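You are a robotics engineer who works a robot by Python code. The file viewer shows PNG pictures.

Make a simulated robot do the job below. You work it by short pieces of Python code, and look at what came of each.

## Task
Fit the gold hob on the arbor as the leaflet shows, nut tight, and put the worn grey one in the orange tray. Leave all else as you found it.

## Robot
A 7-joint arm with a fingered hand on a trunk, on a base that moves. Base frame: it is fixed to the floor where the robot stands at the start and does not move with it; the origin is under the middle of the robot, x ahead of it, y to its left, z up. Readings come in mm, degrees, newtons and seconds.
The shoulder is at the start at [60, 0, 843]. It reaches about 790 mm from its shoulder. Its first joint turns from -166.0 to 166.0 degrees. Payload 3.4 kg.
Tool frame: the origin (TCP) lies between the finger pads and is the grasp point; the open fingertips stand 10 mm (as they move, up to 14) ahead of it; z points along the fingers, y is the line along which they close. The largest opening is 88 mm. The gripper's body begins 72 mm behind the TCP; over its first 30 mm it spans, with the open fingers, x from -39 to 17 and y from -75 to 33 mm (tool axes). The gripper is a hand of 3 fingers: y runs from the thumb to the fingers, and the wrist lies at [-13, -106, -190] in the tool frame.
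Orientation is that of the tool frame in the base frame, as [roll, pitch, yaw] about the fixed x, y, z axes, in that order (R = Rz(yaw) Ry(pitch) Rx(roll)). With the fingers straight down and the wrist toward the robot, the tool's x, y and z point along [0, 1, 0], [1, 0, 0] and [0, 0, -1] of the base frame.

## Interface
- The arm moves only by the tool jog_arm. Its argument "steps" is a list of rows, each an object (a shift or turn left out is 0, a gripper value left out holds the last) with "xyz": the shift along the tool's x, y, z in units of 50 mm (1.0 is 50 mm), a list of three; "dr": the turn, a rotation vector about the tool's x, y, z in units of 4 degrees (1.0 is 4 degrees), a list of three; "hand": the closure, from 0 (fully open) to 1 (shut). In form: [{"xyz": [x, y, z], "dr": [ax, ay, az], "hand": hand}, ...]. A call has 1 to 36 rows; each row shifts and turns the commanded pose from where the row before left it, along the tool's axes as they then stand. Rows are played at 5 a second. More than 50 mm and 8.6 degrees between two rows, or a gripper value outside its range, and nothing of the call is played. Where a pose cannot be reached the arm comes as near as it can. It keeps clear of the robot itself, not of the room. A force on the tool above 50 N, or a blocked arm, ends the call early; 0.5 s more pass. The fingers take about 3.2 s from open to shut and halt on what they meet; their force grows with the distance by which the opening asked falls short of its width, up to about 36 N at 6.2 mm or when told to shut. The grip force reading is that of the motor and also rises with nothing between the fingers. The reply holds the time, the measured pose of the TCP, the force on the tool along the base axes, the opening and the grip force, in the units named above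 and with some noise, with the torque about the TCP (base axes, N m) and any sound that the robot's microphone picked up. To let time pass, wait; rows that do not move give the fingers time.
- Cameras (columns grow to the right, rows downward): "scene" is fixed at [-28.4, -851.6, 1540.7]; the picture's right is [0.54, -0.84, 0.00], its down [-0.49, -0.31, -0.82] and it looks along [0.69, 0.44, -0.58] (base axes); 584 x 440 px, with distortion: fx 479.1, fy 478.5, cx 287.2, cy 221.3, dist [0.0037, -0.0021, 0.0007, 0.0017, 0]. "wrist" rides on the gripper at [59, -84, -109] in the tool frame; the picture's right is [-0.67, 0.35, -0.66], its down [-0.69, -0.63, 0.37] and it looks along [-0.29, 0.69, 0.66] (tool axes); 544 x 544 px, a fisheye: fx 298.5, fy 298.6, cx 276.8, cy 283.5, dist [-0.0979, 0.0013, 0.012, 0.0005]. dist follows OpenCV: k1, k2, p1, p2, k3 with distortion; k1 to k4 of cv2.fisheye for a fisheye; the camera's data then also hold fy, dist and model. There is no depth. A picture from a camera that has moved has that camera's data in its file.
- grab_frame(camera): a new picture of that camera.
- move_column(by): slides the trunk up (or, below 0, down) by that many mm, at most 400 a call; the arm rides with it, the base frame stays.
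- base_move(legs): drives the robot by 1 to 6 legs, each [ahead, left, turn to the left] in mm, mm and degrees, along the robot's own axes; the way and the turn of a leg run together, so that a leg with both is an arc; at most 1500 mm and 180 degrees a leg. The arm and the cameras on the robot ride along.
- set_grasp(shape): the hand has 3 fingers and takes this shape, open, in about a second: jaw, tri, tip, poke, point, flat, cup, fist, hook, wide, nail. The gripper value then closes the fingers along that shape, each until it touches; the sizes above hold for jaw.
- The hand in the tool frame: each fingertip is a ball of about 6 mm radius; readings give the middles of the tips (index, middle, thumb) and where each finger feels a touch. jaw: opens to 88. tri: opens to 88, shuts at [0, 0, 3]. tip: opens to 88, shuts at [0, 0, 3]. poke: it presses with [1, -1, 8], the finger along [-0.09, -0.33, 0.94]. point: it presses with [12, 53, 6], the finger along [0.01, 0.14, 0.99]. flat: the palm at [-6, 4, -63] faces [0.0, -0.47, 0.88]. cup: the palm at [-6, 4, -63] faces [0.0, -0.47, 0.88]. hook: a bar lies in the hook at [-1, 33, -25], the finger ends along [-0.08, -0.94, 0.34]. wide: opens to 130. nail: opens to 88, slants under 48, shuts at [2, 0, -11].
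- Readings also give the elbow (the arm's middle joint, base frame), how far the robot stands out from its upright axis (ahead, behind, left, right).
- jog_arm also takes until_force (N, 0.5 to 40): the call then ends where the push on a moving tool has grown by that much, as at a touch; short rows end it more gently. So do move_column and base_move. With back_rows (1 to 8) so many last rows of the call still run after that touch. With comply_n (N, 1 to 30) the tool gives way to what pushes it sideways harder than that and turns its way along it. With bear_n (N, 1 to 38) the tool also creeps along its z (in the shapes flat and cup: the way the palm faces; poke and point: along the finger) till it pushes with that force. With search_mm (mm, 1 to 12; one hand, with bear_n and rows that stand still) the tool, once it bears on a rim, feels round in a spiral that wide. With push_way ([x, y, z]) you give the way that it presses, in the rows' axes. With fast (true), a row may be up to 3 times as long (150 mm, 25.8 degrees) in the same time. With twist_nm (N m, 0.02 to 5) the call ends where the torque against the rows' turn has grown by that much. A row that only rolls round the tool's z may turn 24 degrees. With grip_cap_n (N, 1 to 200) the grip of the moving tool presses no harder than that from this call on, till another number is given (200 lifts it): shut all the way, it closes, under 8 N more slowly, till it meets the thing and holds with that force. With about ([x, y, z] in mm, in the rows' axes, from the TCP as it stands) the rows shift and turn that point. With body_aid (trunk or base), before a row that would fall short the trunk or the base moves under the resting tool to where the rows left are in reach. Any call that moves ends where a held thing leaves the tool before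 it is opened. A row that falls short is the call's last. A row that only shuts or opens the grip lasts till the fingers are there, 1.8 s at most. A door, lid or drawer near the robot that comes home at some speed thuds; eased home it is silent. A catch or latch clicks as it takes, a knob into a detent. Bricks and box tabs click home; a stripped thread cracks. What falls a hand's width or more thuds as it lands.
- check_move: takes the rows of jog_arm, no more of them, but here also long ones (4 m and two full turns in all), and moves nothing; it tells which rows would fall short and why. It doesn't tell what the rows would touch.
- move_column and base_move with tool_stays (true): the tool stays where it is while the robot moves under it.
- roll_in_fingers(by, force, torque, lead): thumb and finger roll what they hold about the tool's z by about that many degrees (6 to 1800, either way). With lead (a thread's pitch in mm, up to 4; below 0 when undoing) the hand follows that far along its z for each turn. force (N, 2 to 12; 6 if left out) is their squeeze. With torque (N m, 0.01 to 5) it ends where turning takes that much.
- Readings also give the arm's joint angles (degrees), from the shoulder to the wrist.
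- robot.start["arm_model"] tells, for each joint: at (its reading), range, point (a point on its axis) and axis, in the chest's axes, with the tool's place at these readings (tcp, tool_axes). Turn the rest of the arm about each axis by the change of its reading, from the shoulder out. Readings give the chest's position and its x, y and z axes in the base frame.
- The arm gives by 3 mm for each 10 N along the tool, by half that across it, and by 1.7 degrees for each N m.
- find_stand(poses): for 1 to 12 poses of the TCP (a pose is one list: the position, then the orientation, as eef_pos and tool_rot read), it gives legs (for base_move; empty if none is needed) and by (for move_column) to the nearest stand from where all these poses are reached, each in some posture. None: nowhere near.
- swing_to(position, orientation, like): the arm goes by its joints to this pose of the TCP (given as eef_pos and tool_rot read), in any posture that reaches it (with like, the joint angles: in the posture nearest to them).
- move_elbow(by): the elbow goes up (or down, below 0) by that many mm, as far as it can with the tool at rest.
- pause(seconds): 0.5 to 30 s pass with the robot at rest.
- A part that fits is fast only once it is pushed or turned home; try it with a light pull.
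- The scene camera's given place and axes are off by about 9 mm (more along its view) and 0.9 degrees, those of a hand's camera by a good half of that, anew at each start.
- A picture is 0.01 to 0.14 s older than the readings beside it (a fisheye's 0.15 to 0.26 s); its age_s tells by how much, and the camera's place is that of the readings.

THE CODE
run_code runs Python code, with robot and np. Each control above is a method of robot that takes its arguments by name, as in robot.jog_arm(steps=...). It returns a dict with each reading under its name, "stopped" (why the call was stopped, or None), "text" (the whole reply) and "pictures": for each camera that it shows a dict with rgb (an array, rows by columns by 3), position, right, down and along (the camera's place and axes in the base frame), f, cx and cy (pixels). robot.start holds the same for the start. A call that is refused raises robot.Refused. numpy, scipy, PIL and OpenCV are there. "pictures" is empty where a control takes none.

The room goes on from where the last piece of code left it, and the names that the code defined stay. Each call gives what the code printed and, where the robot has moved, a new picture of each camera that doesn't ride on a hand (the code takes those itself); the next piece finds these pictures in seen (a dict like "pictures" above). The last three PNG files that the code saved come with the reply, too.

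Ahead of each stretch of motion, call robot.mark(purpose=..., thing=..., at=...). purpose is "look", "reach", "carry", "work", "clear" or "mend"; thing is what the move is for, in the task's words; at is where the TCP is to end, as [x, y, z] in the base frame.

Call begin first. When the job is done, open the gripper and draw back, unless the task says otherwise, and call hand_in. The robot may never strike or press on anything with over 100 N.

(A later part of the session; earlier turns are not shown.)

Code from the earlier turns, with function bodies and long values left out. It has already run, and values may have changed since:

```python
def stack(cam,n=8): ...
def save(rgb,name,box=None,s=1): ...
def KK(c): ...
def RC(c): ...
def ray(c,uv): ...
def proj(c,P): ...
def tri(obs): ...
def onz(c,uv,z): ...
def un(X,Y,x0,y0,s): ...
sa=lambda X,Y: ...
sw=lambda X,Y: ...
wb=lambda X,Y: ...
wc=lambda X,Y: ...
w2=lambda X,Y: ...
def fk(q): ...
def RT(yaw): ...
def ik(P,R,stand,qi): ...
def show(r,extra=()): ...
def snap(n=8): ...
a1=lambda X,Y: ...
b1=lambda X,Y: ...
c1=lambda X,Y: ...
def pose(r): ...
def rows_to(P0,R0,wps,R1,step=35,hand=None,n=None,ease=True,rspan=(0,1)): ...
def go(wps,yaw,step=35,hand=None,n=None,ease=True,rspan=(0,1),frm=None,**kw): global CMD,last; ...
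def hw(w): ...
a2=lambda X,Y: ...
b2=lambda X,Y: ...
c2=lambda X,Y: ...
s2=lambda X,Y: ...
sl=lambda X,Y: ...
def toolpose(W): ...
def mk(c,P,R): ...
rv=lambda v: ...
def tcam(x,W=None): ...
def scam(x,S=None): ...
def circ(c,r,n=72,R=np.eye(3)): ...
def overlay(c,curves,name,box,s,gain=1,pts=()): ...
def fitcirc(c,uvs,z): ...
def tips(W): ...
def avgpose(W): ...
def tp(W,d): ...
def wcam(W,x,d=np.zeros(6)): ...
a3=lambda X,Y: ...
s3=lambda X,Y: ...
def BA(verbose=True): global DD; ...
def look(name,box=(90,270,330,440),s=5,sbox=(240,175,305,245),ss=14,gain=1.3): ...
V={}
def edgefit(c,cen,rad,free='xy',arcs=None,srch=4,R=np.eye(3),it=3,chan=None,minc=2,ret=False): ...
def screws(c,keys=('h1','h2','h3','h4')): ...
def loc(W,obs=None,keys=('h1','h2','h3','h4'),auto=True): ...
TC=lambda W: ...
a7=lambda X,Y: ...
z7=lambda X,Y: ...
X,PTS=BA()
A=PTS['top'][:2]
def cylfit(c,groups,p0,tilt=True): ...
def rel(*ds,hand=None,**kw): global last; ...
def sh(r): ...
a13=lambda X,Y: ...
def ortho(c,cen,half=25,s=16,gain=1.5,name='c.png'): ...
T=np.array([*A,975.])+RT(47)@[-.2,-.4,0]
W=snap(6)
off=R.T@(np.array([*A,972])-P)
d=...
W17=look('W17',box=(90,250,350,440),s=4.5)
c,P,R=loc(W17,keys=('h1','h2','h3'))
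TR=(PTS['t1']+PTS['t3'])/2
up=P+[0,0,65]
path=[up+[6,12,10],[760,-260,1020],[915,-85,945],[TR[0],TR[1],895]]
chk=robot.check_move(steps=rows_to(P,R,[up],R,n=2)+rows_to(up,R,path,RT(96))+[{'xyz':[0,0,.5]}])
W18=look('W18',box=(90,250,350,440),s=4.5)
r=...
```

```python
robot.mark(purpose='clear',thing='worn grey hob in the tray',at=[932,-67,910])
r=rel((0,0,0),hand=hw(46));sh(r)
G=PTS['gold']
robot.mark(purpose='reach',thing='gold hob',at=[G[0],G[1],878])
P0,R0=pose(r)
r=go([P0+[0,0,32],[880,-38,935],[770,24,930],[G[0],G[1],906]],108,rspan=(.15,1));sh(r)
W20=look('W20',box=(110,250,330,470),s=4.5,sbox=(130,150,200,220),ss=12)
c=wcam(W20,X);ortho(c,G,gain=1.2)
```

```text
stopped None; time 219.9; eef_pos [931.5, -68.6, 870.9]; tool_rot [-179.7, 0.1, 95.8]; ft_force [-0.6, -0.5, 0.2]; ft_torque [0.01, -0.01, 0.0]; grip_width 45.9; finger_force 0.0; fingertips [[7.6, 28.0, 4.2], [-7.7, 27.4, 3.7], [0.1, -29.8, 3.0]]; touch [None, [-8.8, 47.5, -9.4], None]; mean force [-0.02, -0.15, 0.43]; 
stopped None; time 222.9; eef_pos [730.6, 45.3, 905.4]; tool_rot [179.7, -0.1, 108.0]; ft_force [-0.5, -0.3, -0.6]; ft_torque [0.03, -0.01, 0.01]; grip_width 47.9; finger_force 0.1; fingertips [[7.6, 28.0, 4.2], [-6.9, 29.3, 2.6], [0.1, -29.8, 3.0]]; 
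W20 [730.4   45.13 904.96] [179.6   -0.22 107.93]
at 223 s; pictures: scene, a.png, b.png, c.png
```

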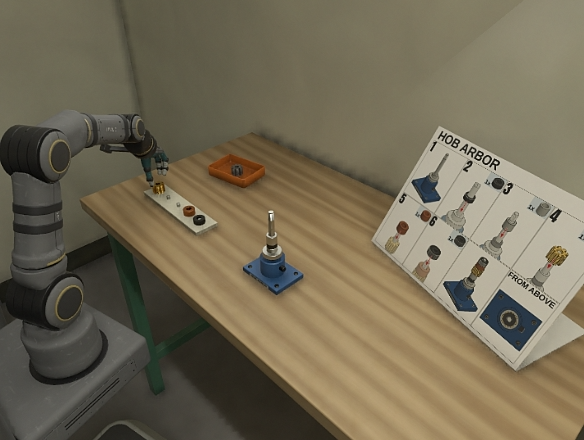

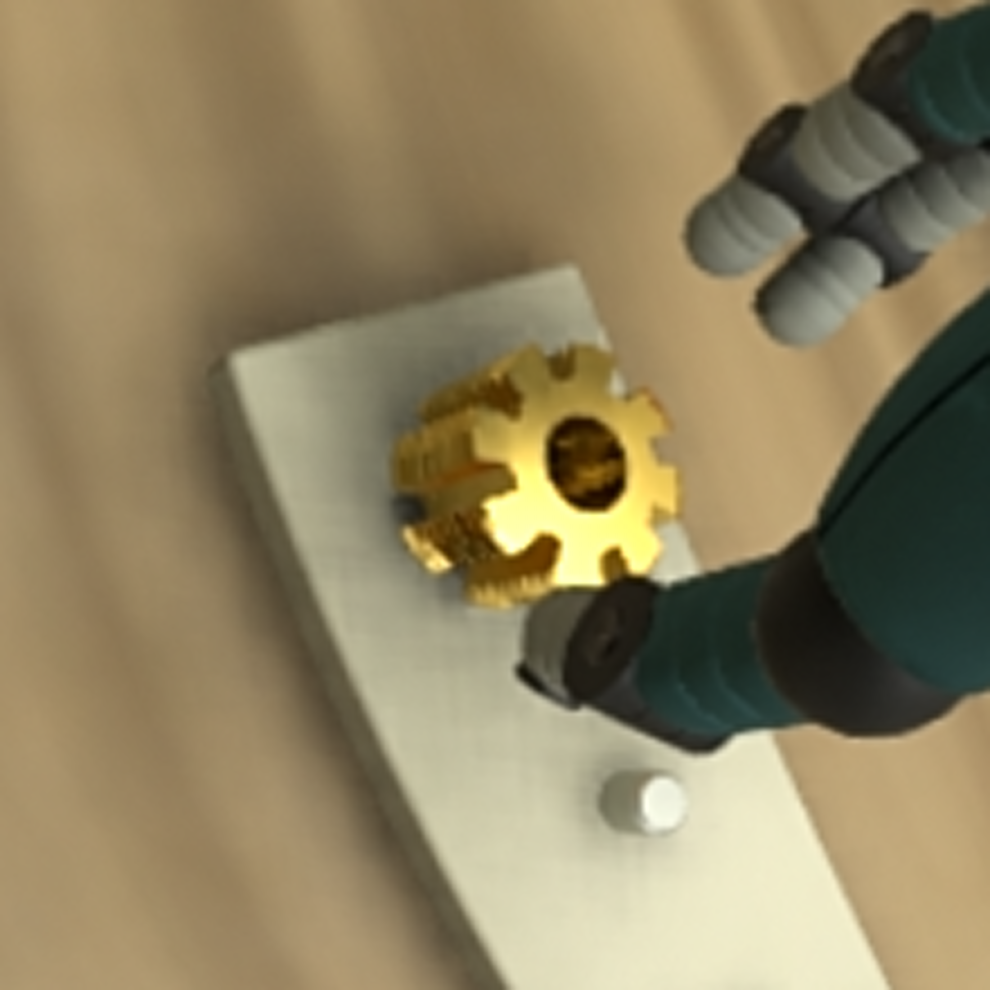

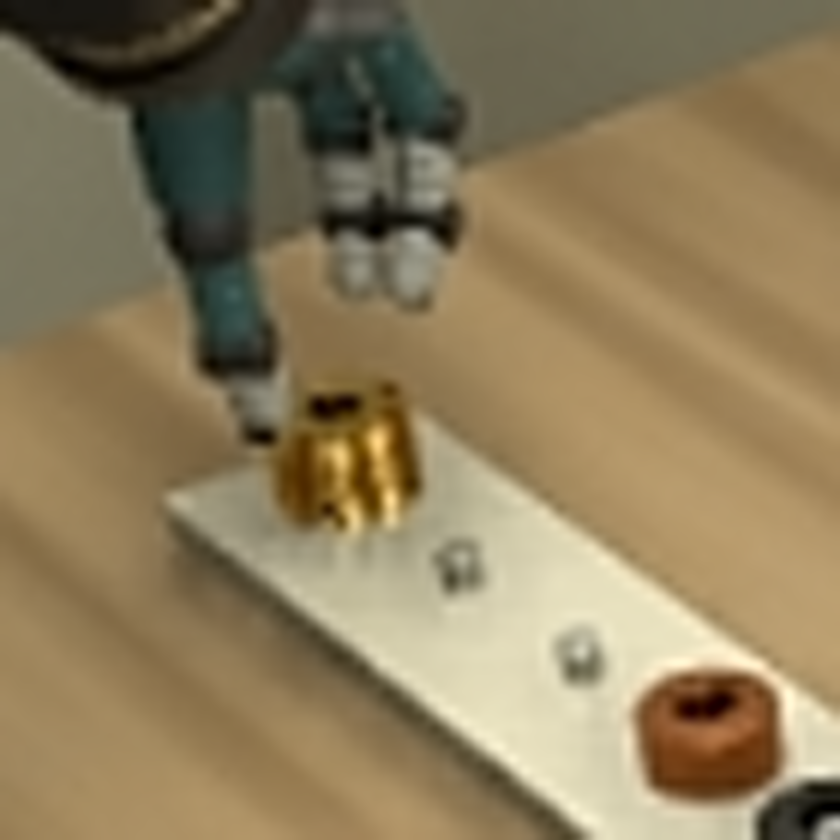

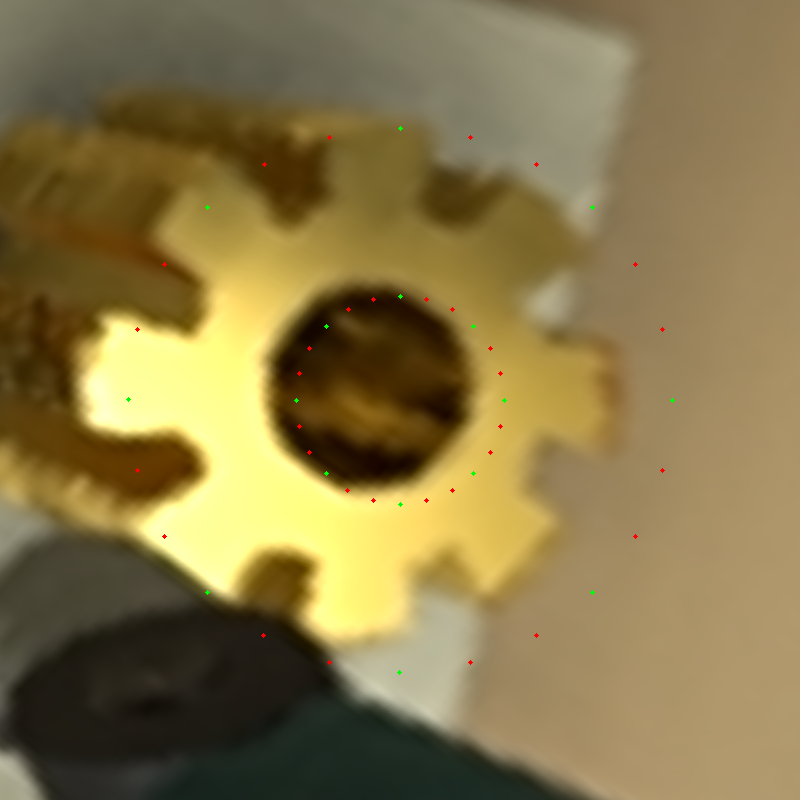

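```python
a20=lambda X,Y:un(X,Y,110,250,4.5)
c,P,R=loc(W20,{'p4':a20(664,804),'s3':a20(229,357),'s4':a20(576,263)},auto=False)
b=edgefit(c,[G[0]-1.5,G[1]+.7,884.5],6.45,'xyr',srch=3);print(b)
T=np.r_[b[0][:2],877.5]+RT(88)@[-.2,-.2,0]
r=go([T],88,step=9,frm=(P,R),rspan=(0,.8));sh(r)
W21=look('W21',box=(110,250,330,470),s=4.5,sbox=(130,150,200,220),ss=12)
print(edgefit(TC(W21),[.2,.2,avgpose(W21)[0][2]-884.5],6.45,'xyr',srch=4))
```

```text
loc ['p4', 's3', 's4'] d [ 1.69 -0.92 -0.15  0.11 -0.21 -0.2 ] cost 22.8 P [732.19  44.3  905.03]
(array([730.77,  45.21, 884.5 ,   6.39]), 0.1, 90)
stopped None; time 224.6; eef_pos [727.9, 45.7, 878.1]; tool_rot [-179.7, 0.0, 88.5]; ft_force [0.6, 0.7, 0.3]; ft_torque [0.0, 0.0, -0.01]; grip_width 47.9; finger_force 0.0; fingertips [[7.6, 28.0, 4.2], [-6.9, 29.3, 2.6], [0.1, -29.8, 3.0]]; 
W21 [727.88  46.12 877.52] [-179.73   -0.08   88.37]
(array([-0.67,  3.  , -6.69,  6.53]), 0.1, 90)
at 225 s; pictures: scene, a.png, b.png
```

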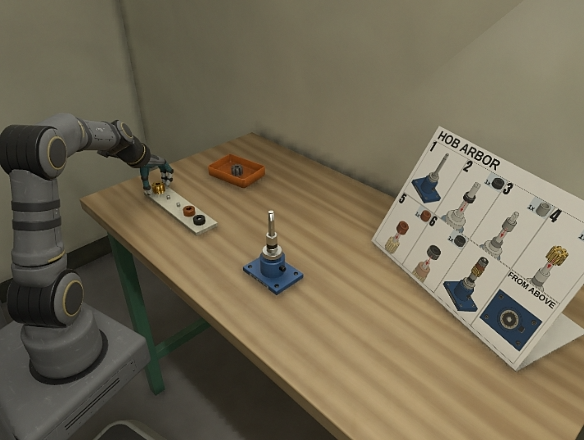

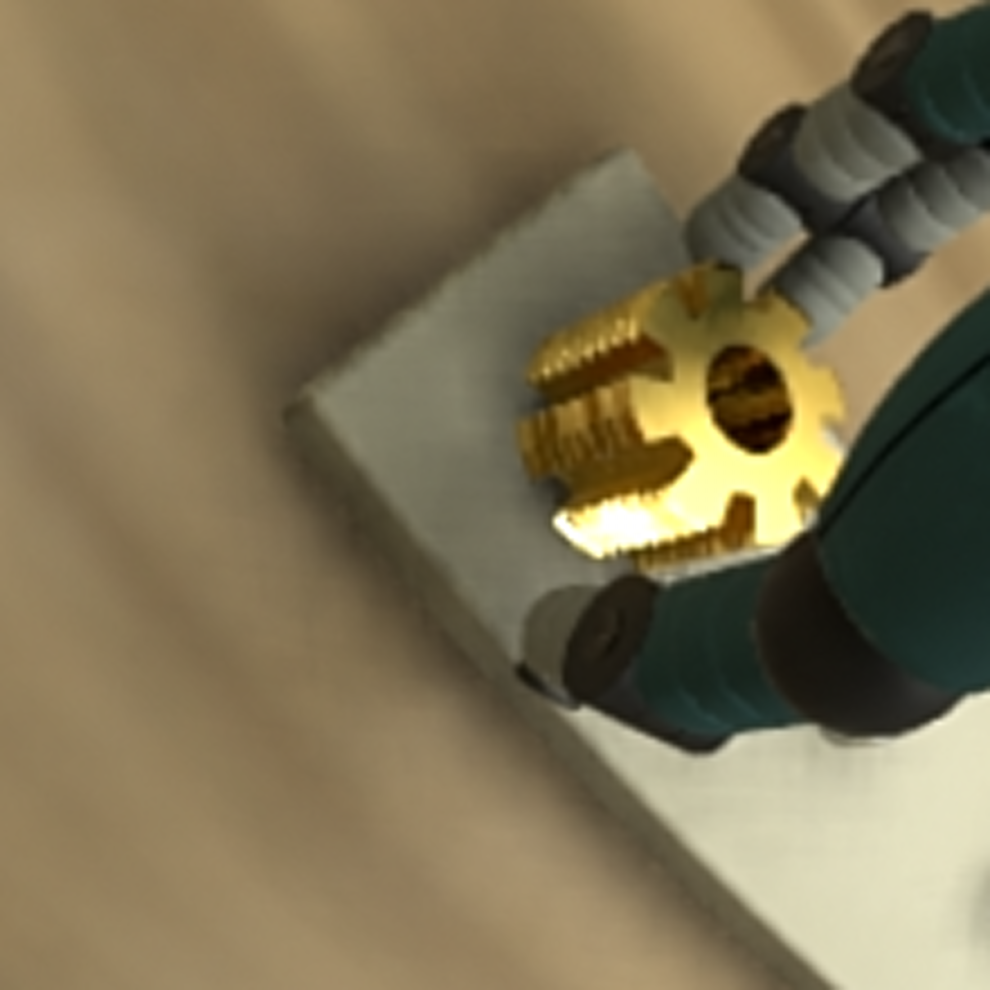

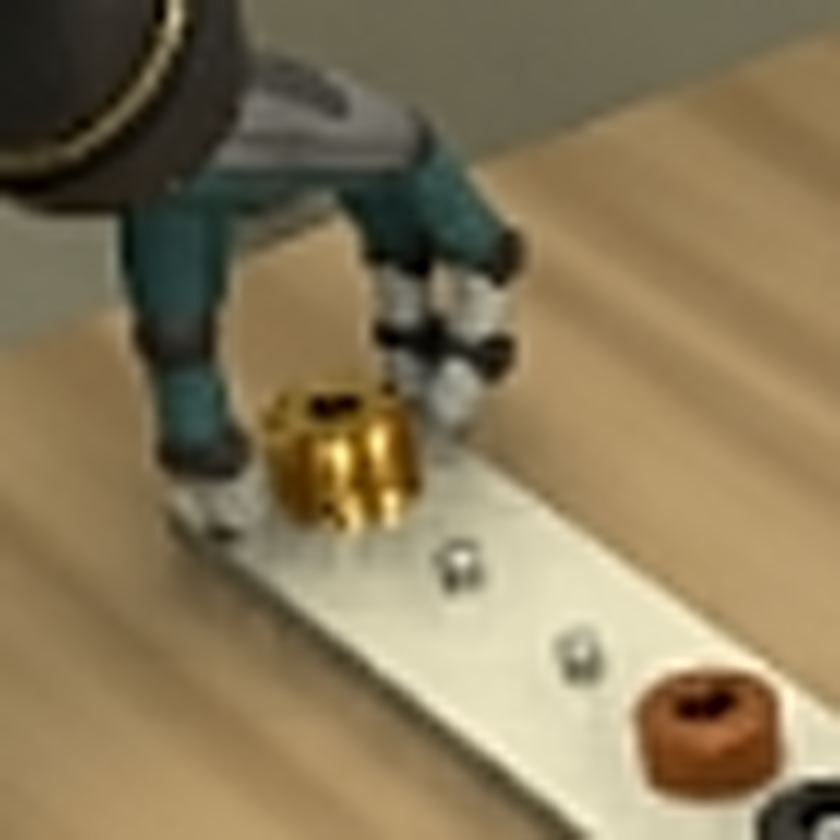

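```python
r=rel((-.6,2.5,0),(0,0,0),(0,0,0),(0,0,0),hand=1,grip_cap_n=10);sh(r)
W=snap(6);W['r']=r;print(edgefit(TC(W),[.2,.2,-7],6.45,'xyr',srch=4));V['W22']=W
assert all(t is not None for t in r['touch'])
robot.mark(purpose='carry',thing='gold hob onto the arbor',at=[A[0],A[1],975])
P0,R0=avgpose(W)
rows=rows_to(P0,R0,[P0+[0,0,4]],R0,n=1)+rows_to(P0+[0,0,4],R0,[P0+[0,0,14]],R0,n=1)
rows+=rows_to(P0+[0,0,14],R0,[P0+[-1,-3,35],[705,-60,995],[650,-290,1055],[*A,1041]],RT(47),step=35)
r=last=robot.jog_arm(steps=rows);sh(r)
W23=look('W23',box=(90,250,350,440),s=4.5)
c,P,R=loc(W23,keys=('h1','h2','h3'));print('top in tool',R.T@(PTS['top']-P))
print(edgefit(TC(W23),[.2,.2,-7],6.45,'xyr',srch=4))
c_,P_,R_=loc(W18,keys=('h1','h2','h3'));print('grey: top in tool',R_.T@(PTS['top']-P_))
```

```text
stopped None; time 226.0; eef_pos [732.0, 44.1, 877.9]; tool_rot [-179.7, 0.0, 88.5]; ft_force [0.1, 0.3, -0.1]; ft_torque [0.0, 0.0, 0.03]; grip_width 26.3; finger_force 9.6; fingertips [[7.0, 18.6, 5.2], [-7.8, 18.4, 3.8], [-0.5, -21.1, 1.9]]; touch [[5.0, 14.9, 3.4], [-5.9, 14.7, 2.9], [-0.6, -16.9, 1.9]]; mean force [0.02, 0.12, 0.27]; 
(array([-0.02, -0.62, -7.  ,  6.5 ]), 0.15, 90)
stopped None; time 231.3; eef_pos [620.5, -401.1, 1045.4]; tool_rot [179.8, 0.3, 46.9]; ft_force [-1.0, -0.8, -1.2]; ft_torque [0.0, 0.03, -0.01]; grip_width 25.5; finger_force 10.0; fingertips [[6.7, 18.1, 2.9], [-6.9, 17.0, 3.3], [-0.3, -21.5, 3.2]]; touch [[7.1, 14.2, 3.1], [-5.2, 13.4, 3.0], [-0.6, -18.0, 2.2]]; 
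W23 [ 620.46 -399.67 1044.84] [179.82   0.08  46.83]
loc ['h1', 'h2', 'h3'] d [-0.12 -0.75  0.09 -0.06  0.02  0.07] cost 1.5 P [ 620.35 -401.13 1045.21]
top in tool [ 1.16  1.66 31.2 ]
(array([-0.23, -0.44, -7.  ,  6.57]), 0.11, 90)
loc ['h1', 'h2', 'h3'] d [-0.55 -0.17 -0.39 -0.01  0.04  0.01] cost 0.7 P [ 622.08 -400.34 1039.83]
grey: top in tool [-0.65  1.   25.82]
at 231 s; pictures: scene, a.png, b.png
```

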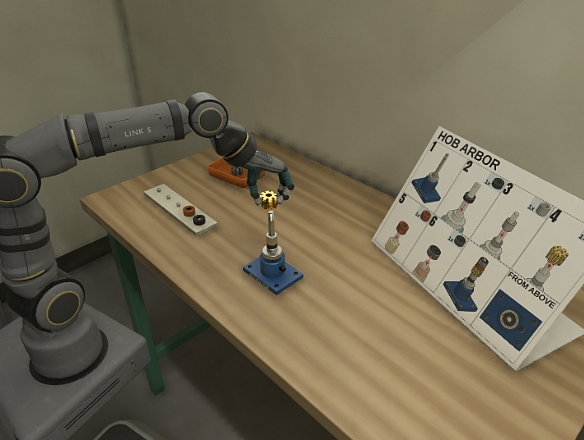

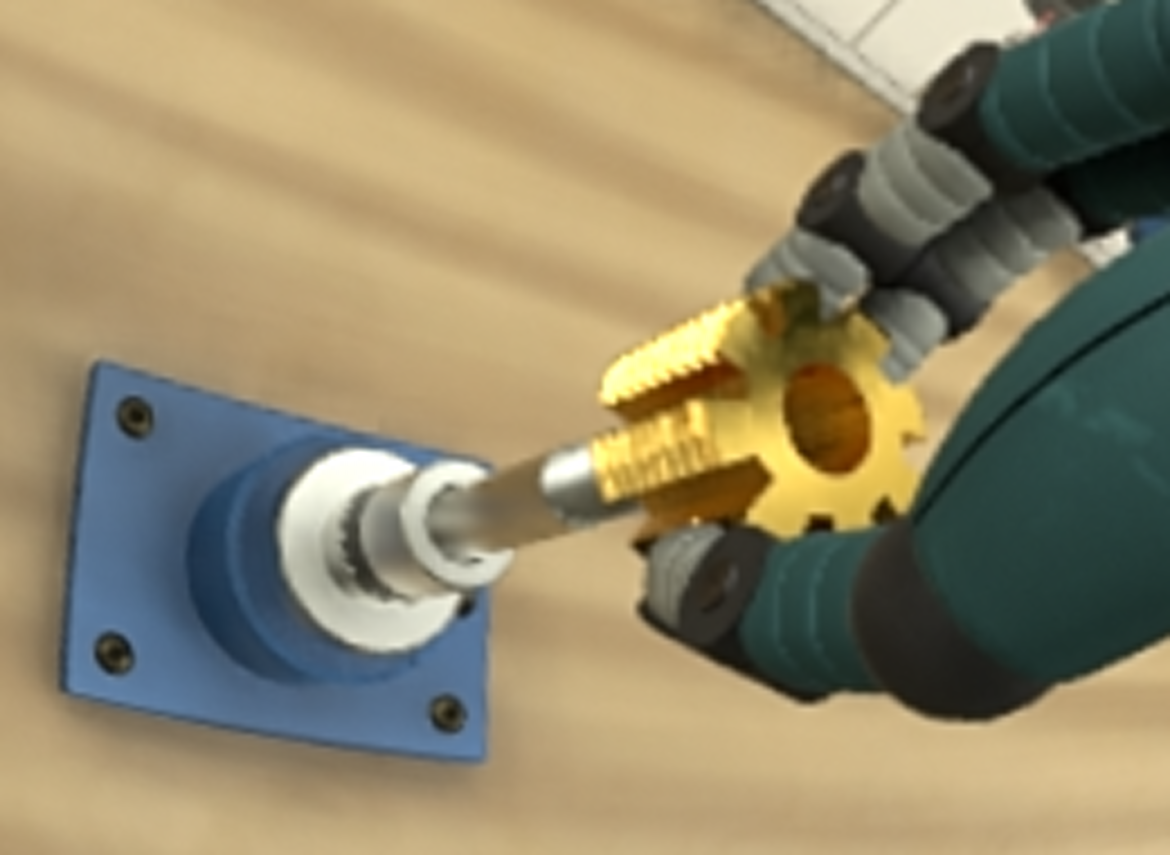

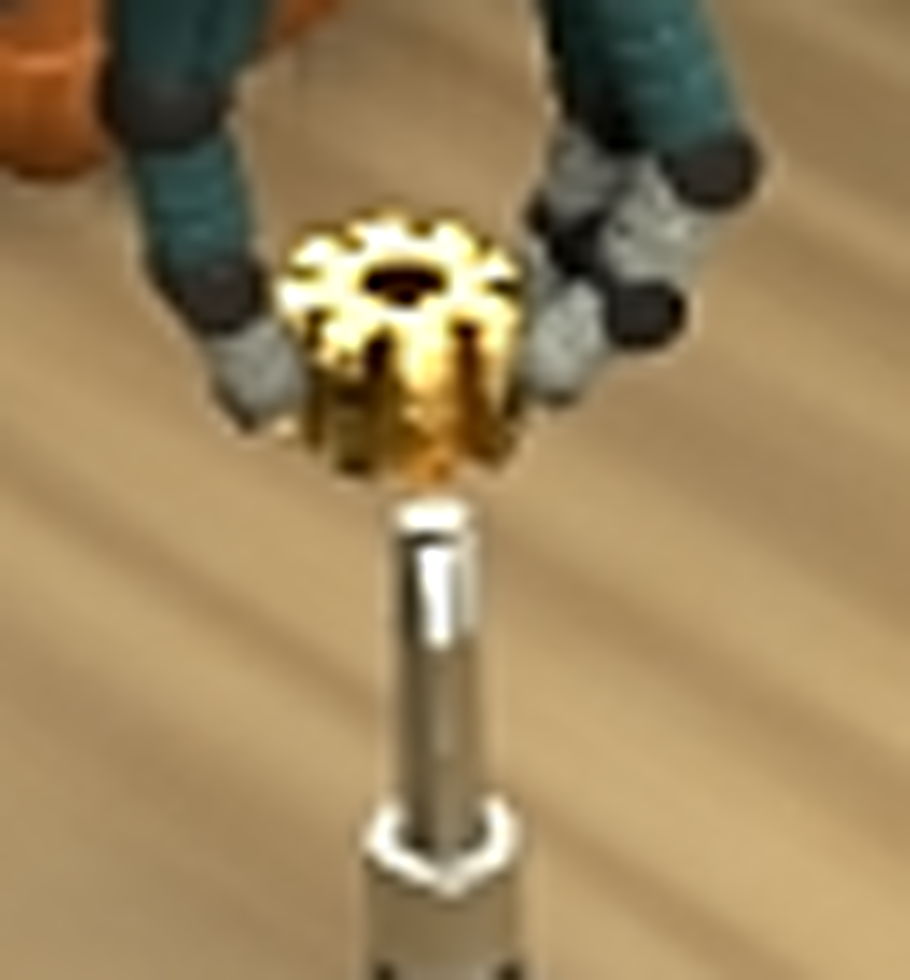

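```python
def hobcurves(top,Rn,spin,r=17,h=24,half=12.5):
    out=[]
    for z in (0,h):
        a=np.radians(np.concatenate([spin+45*k+np.linspace(-half,half,9) for k in range(8)]))
        out.append(np.array(top)+np.c_[r*np.cos(a),r*np.sin(a),z+0*a]@Rn.T)
    out.append(circ(top,6.45,R=Rn));return out
overlay(TC(W23),hobcurves([-.2,-.45,-7],np.eye(3),0),'a.png',(205,300,305,390),10,1.0)
overlay(TC(V['W22']),hobcurves([0,-.6,-7],np.eye(3),0),'b.png',(205,300,305,390),10,1.0)
overlay(scam(X,W23['S']),[P+q@R.T for q in hobcurves([-.2,-.45,-7],np.eye(3),0)]+[circ(PTS['top'],5)],'c.png',(252,184,288,222),26,1.0)
```

```text
at 231 s; pictures: a.png, b.png, c.png
```

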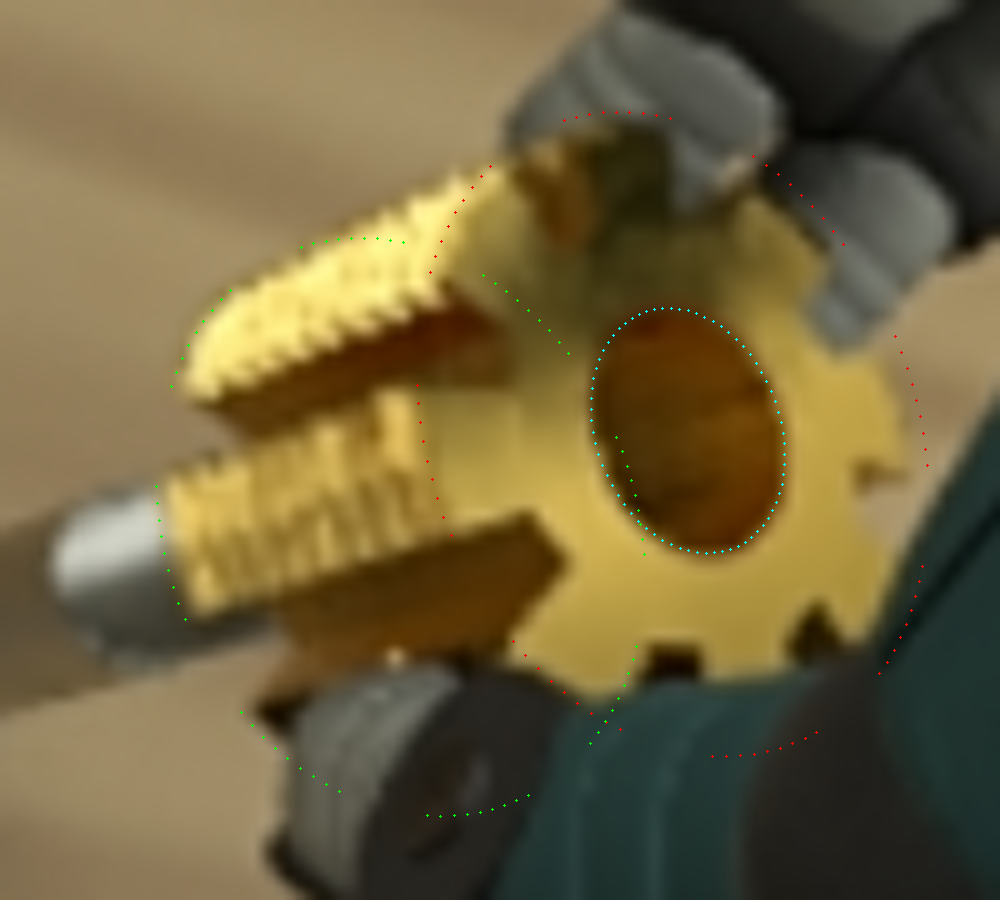

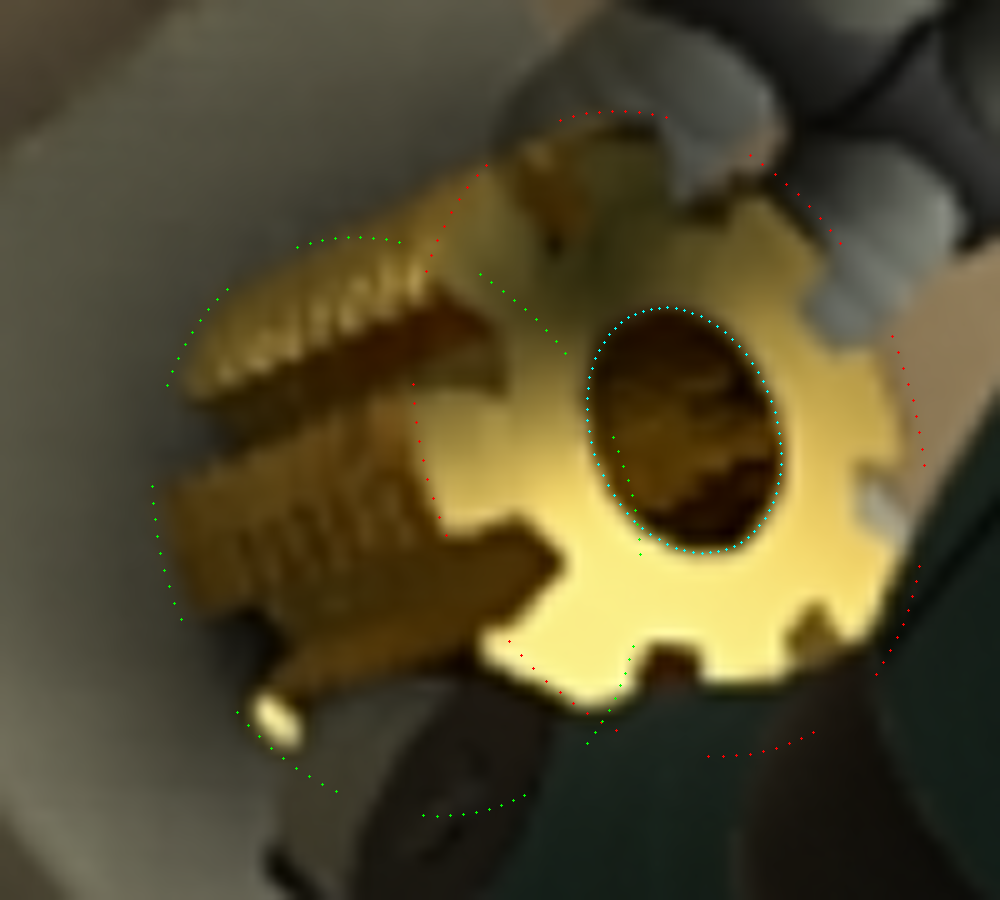

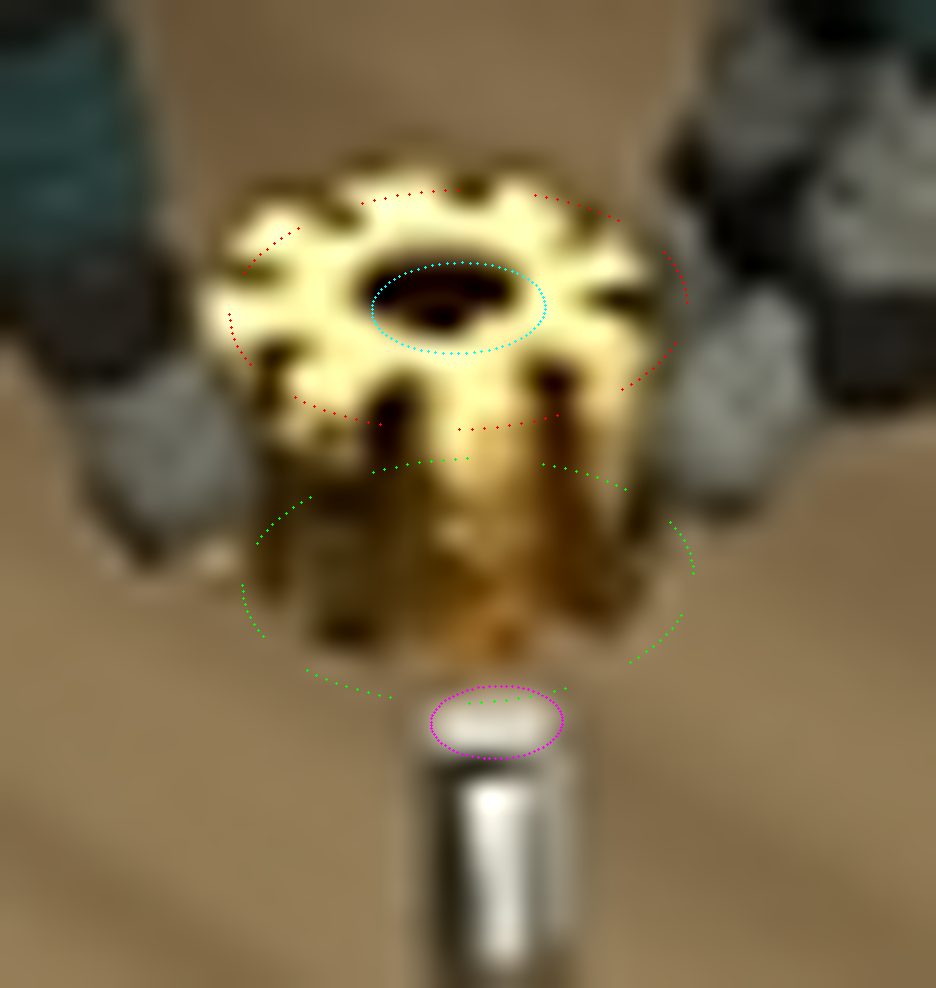

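```python
inh=np.array([.3,-1.2,0])
T=np.array([*A,1033.5])-RT(47)@inh
r=go([T],47,n=3,frm=(P,R));sh(r)
W24=look('W24',box=(90,250,350,440),s=4.5)
c,P,R=loc(W24,keys=('h1','h2','h3'));print('top in tool',R.T@(PTS['top']-P))
overlay(c,[P+q@R.T for q in hobcurves([.3,-1.2,-8],np.eye(3),0,16.3)]+[circ([*A,998],6),circ([*A,957],6),circ([*A,957],10.5)],'a.png',(170,300,305,400),8,1.0)
overlay(scam(X,W24['S']),[P+q@R.T for q in hobcurves([.3,-1.2,-8],np.eye(3),0,16.3)]+[circ([*A,998],6)],'b.png',(252,188,288,226),26,1.0)
```

```text
stopped None; time 232.7; eef_pos [623.6, -402.6, 1033.1]; tool_rot [179.8, 0.3, 46.9]; ft_force [0.5, -0.1, -0.7]; ft_torque [0.0, -0.02, 0.02]; grip_width 25.6; finger_force 10.1; fingertips [[6.7, 18.1, 2.9], [-8.2, 16.6, 3.3], [-0.2, -21.5, 1.6]]; touch [[5.3, 14.8, 3.7], [-6.0, 14.2, 3.5], [-0.4, -17.9, 3.3]]; 
W24 [ 623.81 -403.73 1031.61] [179.88   0.03  46.82]
loc ['h1', 'h2', 'h3'] d [-0.18  0.17  0.09  0.01  0.02  0.01] cost 0.1 P [ 623.52 -403.   1032.45]
top in tool [ 0.28 -1.86 18.43]
at 233 s; pictures: scene, a.png, b.png
```

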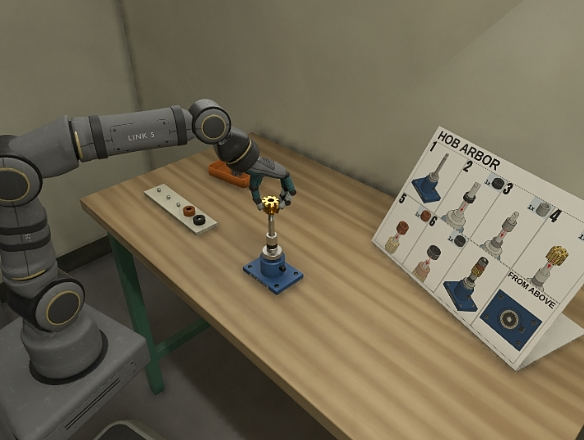

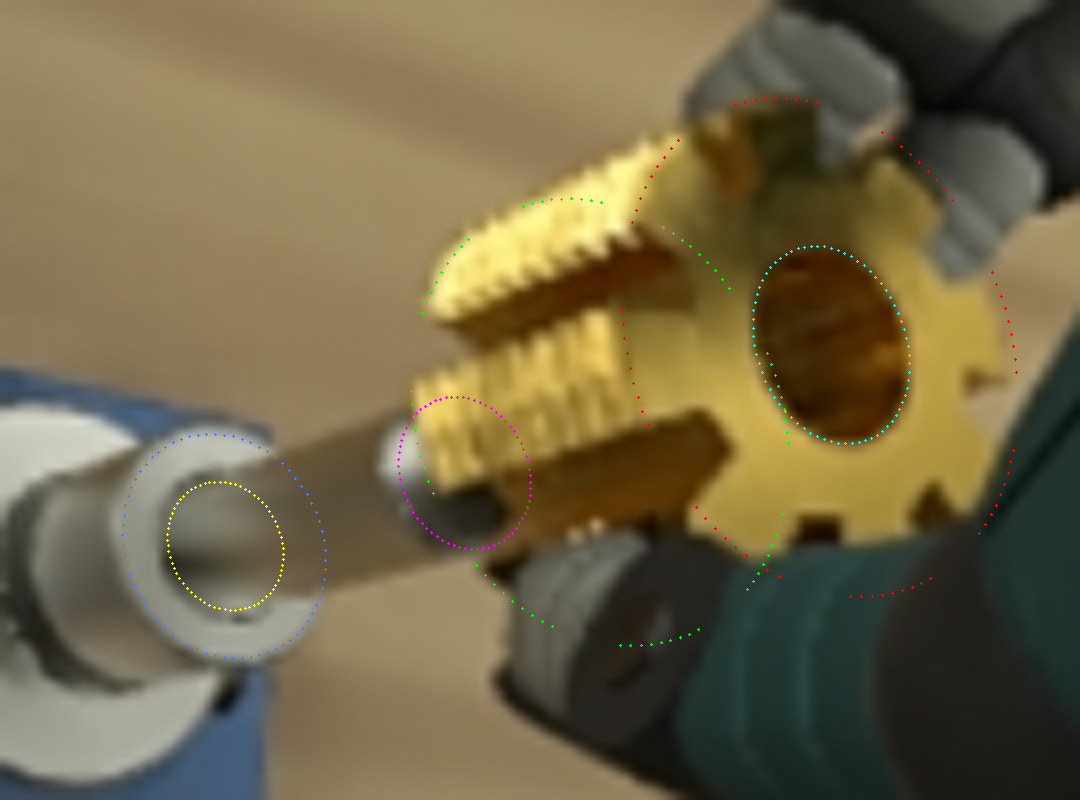

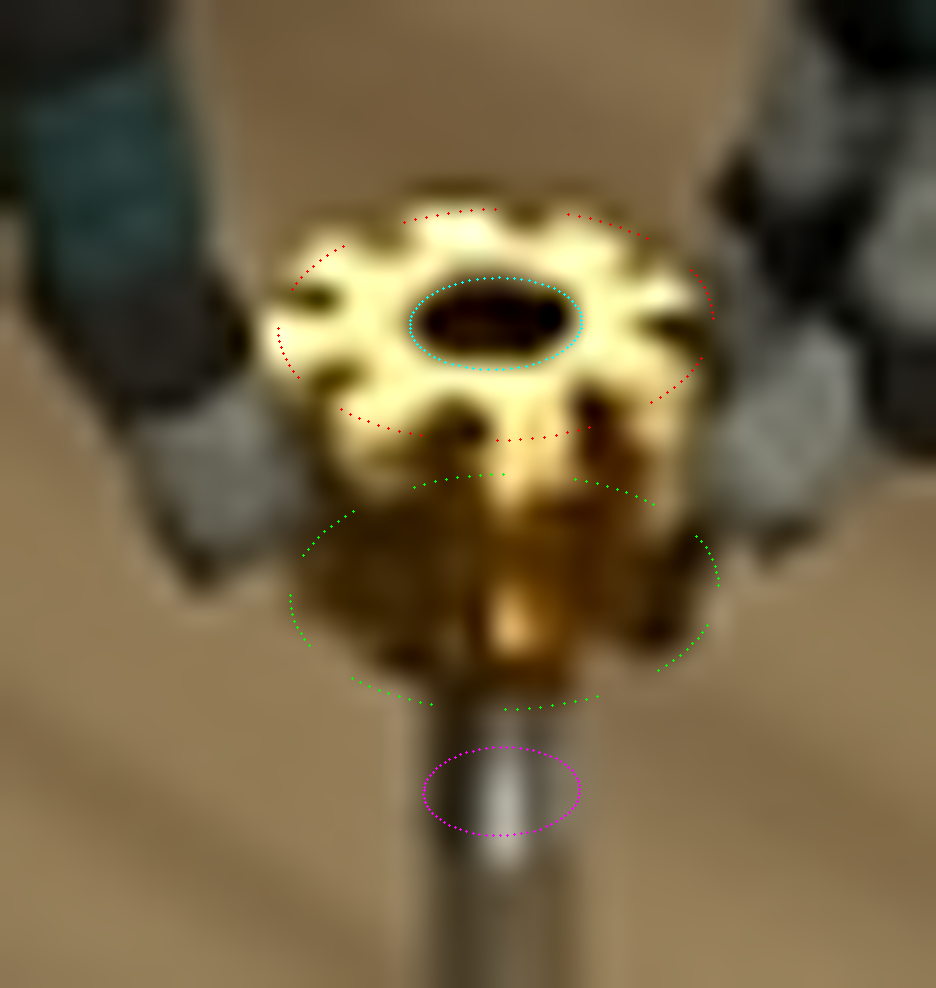

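```python
def down(P,R,xy,zs,**kw):
    ds=[];Pp=np.array(P,float)
    for z in zs:
        Q=np.array([*xy,z]);ds.append(R.T@(Q-Pp));Pp=Q
    return rel(*ds,**kw)
xy=(np.array([*A,0])-R@[.3,-1.4,0])[:2]
r=down(P,R,xy,[1031,1029.5,1028,1026.5,1024,1020,1015,1010,1005,1000,995,990,985,981,978,976,974.5,973.5,972.5,971.5,970.5],until_force=5);sh(r)
W25=look('W25',box=(90,250,350,440),s=4.5,gain=1.1)
```

```text
stopped None; time 237.1; eef_pos [623.6, -403.2, 972.9]; tool_rot [179.7, 0.2, 46.9]; ft_force [-0.6, -1.0, 2.0]; ft_torque [0.0, 0.02, 0.0]; grip_width 25.5; finger_force 10.0; fingertips [[6.7, 18.1, 2.9], [-8.2, 16.6, 3.3], [-0.6, -21.5, 1.4]]; touch [[5.8, 14.9, 2.7], [-6.2, 14.3, 2.5], [-0.3, -17.9, 1.6]]; 
W25 [ 623.4  -401.71  972.08] [179.72   0.07  46.78]
at 237 s; pictures: scene, a.png, b.png
```

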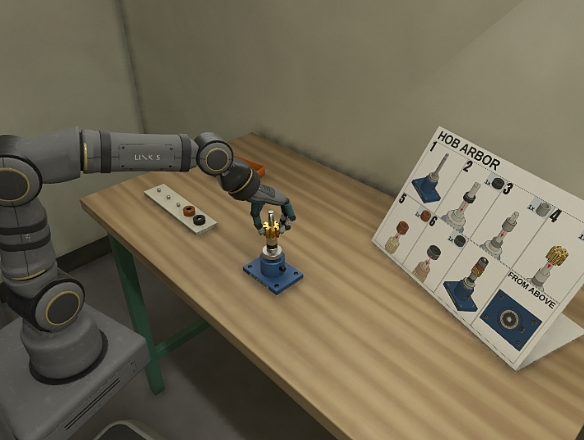

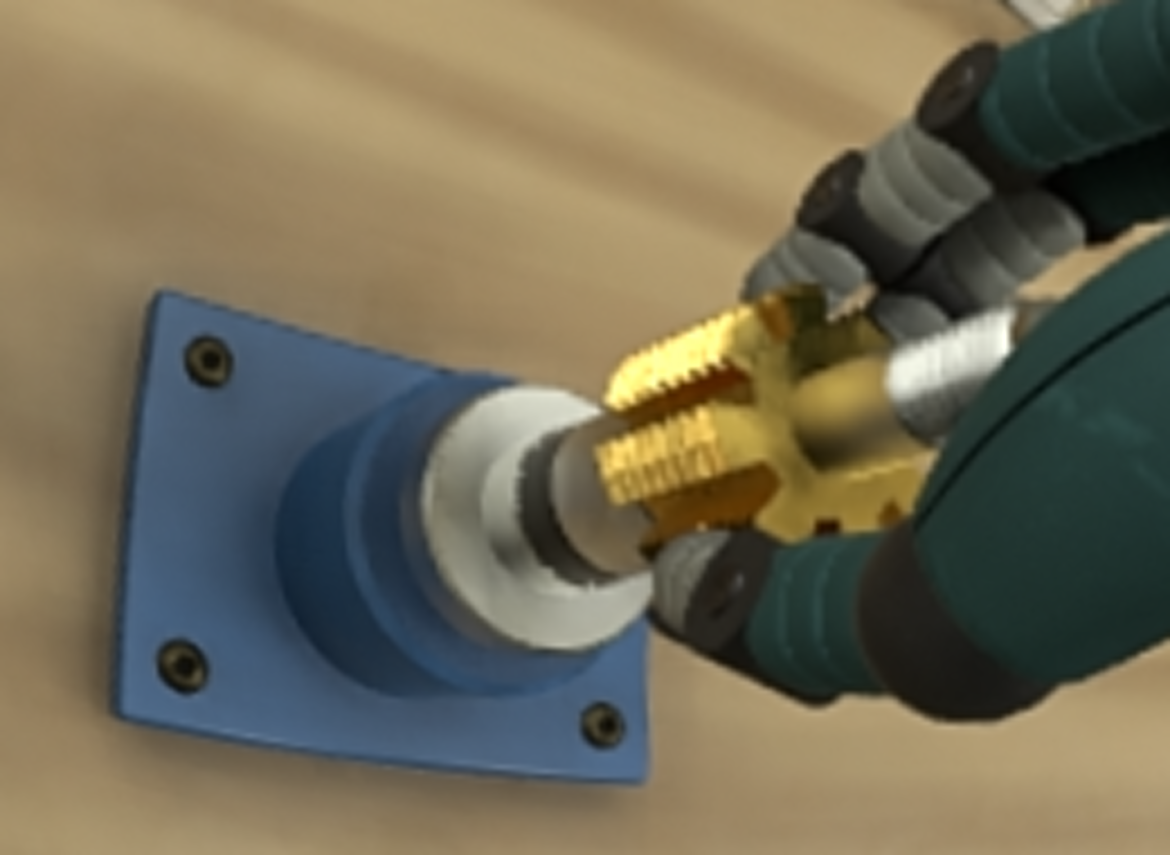

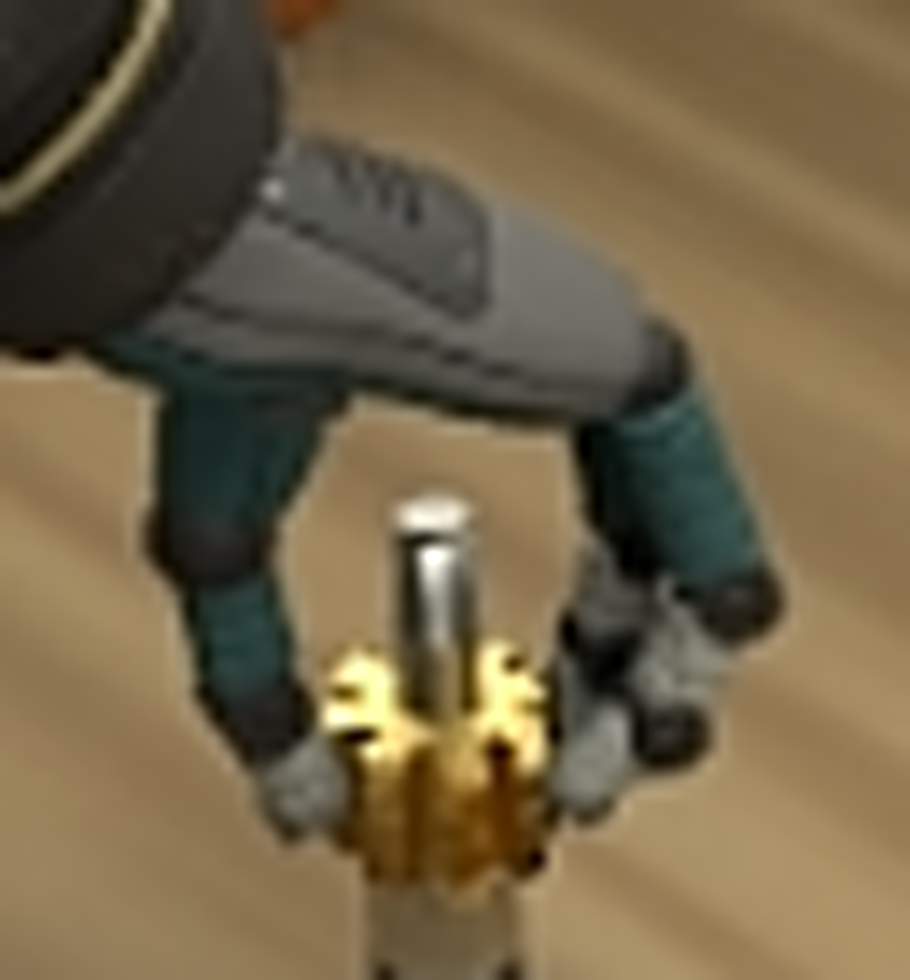

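```python
robot.mark(purpose='clear',thing='gold hob on the arbor',at=[A[0],A[1],1035])
r=rel((0,0,0),hand=hw(46));sh(r)
W=snap(6);W['r']=r;c,P0,R0=loc(W,keys=('h1','h2','h3'))
robot.mark(purpose='reach',thing='copper collar',at=[691.3,-100,872])
Q=P0+[0,0,58]
rows=rows_to(P0,R0,[P0+[0,0,12]],R0,n=1)+rows_to(P0+[0,0,12],R0,[Q],R0,n=2,ease=False)
rows+=rows_to(Q,R0,[Q+[2,12,14],[650,-280,1020],[689,-108,920],[691.3,-100,892]],RT(95))
rows+=rows_to(np.array([691.3,-100,892]),RT(95),[[691.3,-100,875]],RT(95),n=3,ease=False)
r=last=robot.jog_arm(steps=rows);sh(r)
W26=look('W26',box=(140,220,330,460),s=4.5,sbox=(165,180,305,260),ss=8,gain=1.3)
print(edgefit(TC(W26),[.2,.2,avgpose(W26)[0][2]-876.6],6.5,'xyr',srch=5))
```

```text
stopped None; time 238.5; eef_pos [623.0, -400.8, 972.0]; tool_rot [179.8, 0.3, 46.9]; ft_force [0.1, -0.2, -0.3]; ft_torque [-0.03, 0.01, 0.03]; grip_width 45.3; finger_force 0.1; fingertips [[6.8, 29.2, 4.2], [-7.5, 28.8, 3.6], [0.4, -30.3, 2.9]]; mean force [-0.21, -0.26, 1.07]; 
loc ['h1', 'h2', 'h3'] d [ 0.23 -0.65  0.09 -0.02 -0.01 -0.  ] cost 0.5 P [ 624.18 -401.62  971.25]
stopped None; time 243.3; eef_pos [689.9, -100.0, 876.0]; tool_rot [-179.8, -0.1, 95.2]; ft_force [0.6, -0.2, 0.2]; ft_torque [-0.02, -0.02, 0.02]; grip_width 46.0; finger_force 0.0; fingertips [[6.8, 29.2, 4.2], [-7.5, 28.8, 3.6], [0.4, -30.3, 2.9]]; 
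W26 [689.24 -99.33 875.06] [-179.74   -0.36   95.08]
(array([-0.21,  1.92, -1.07,  6.87]), 0.22, 89)
at 243 s; pictures: scene, a.png, b.png
```

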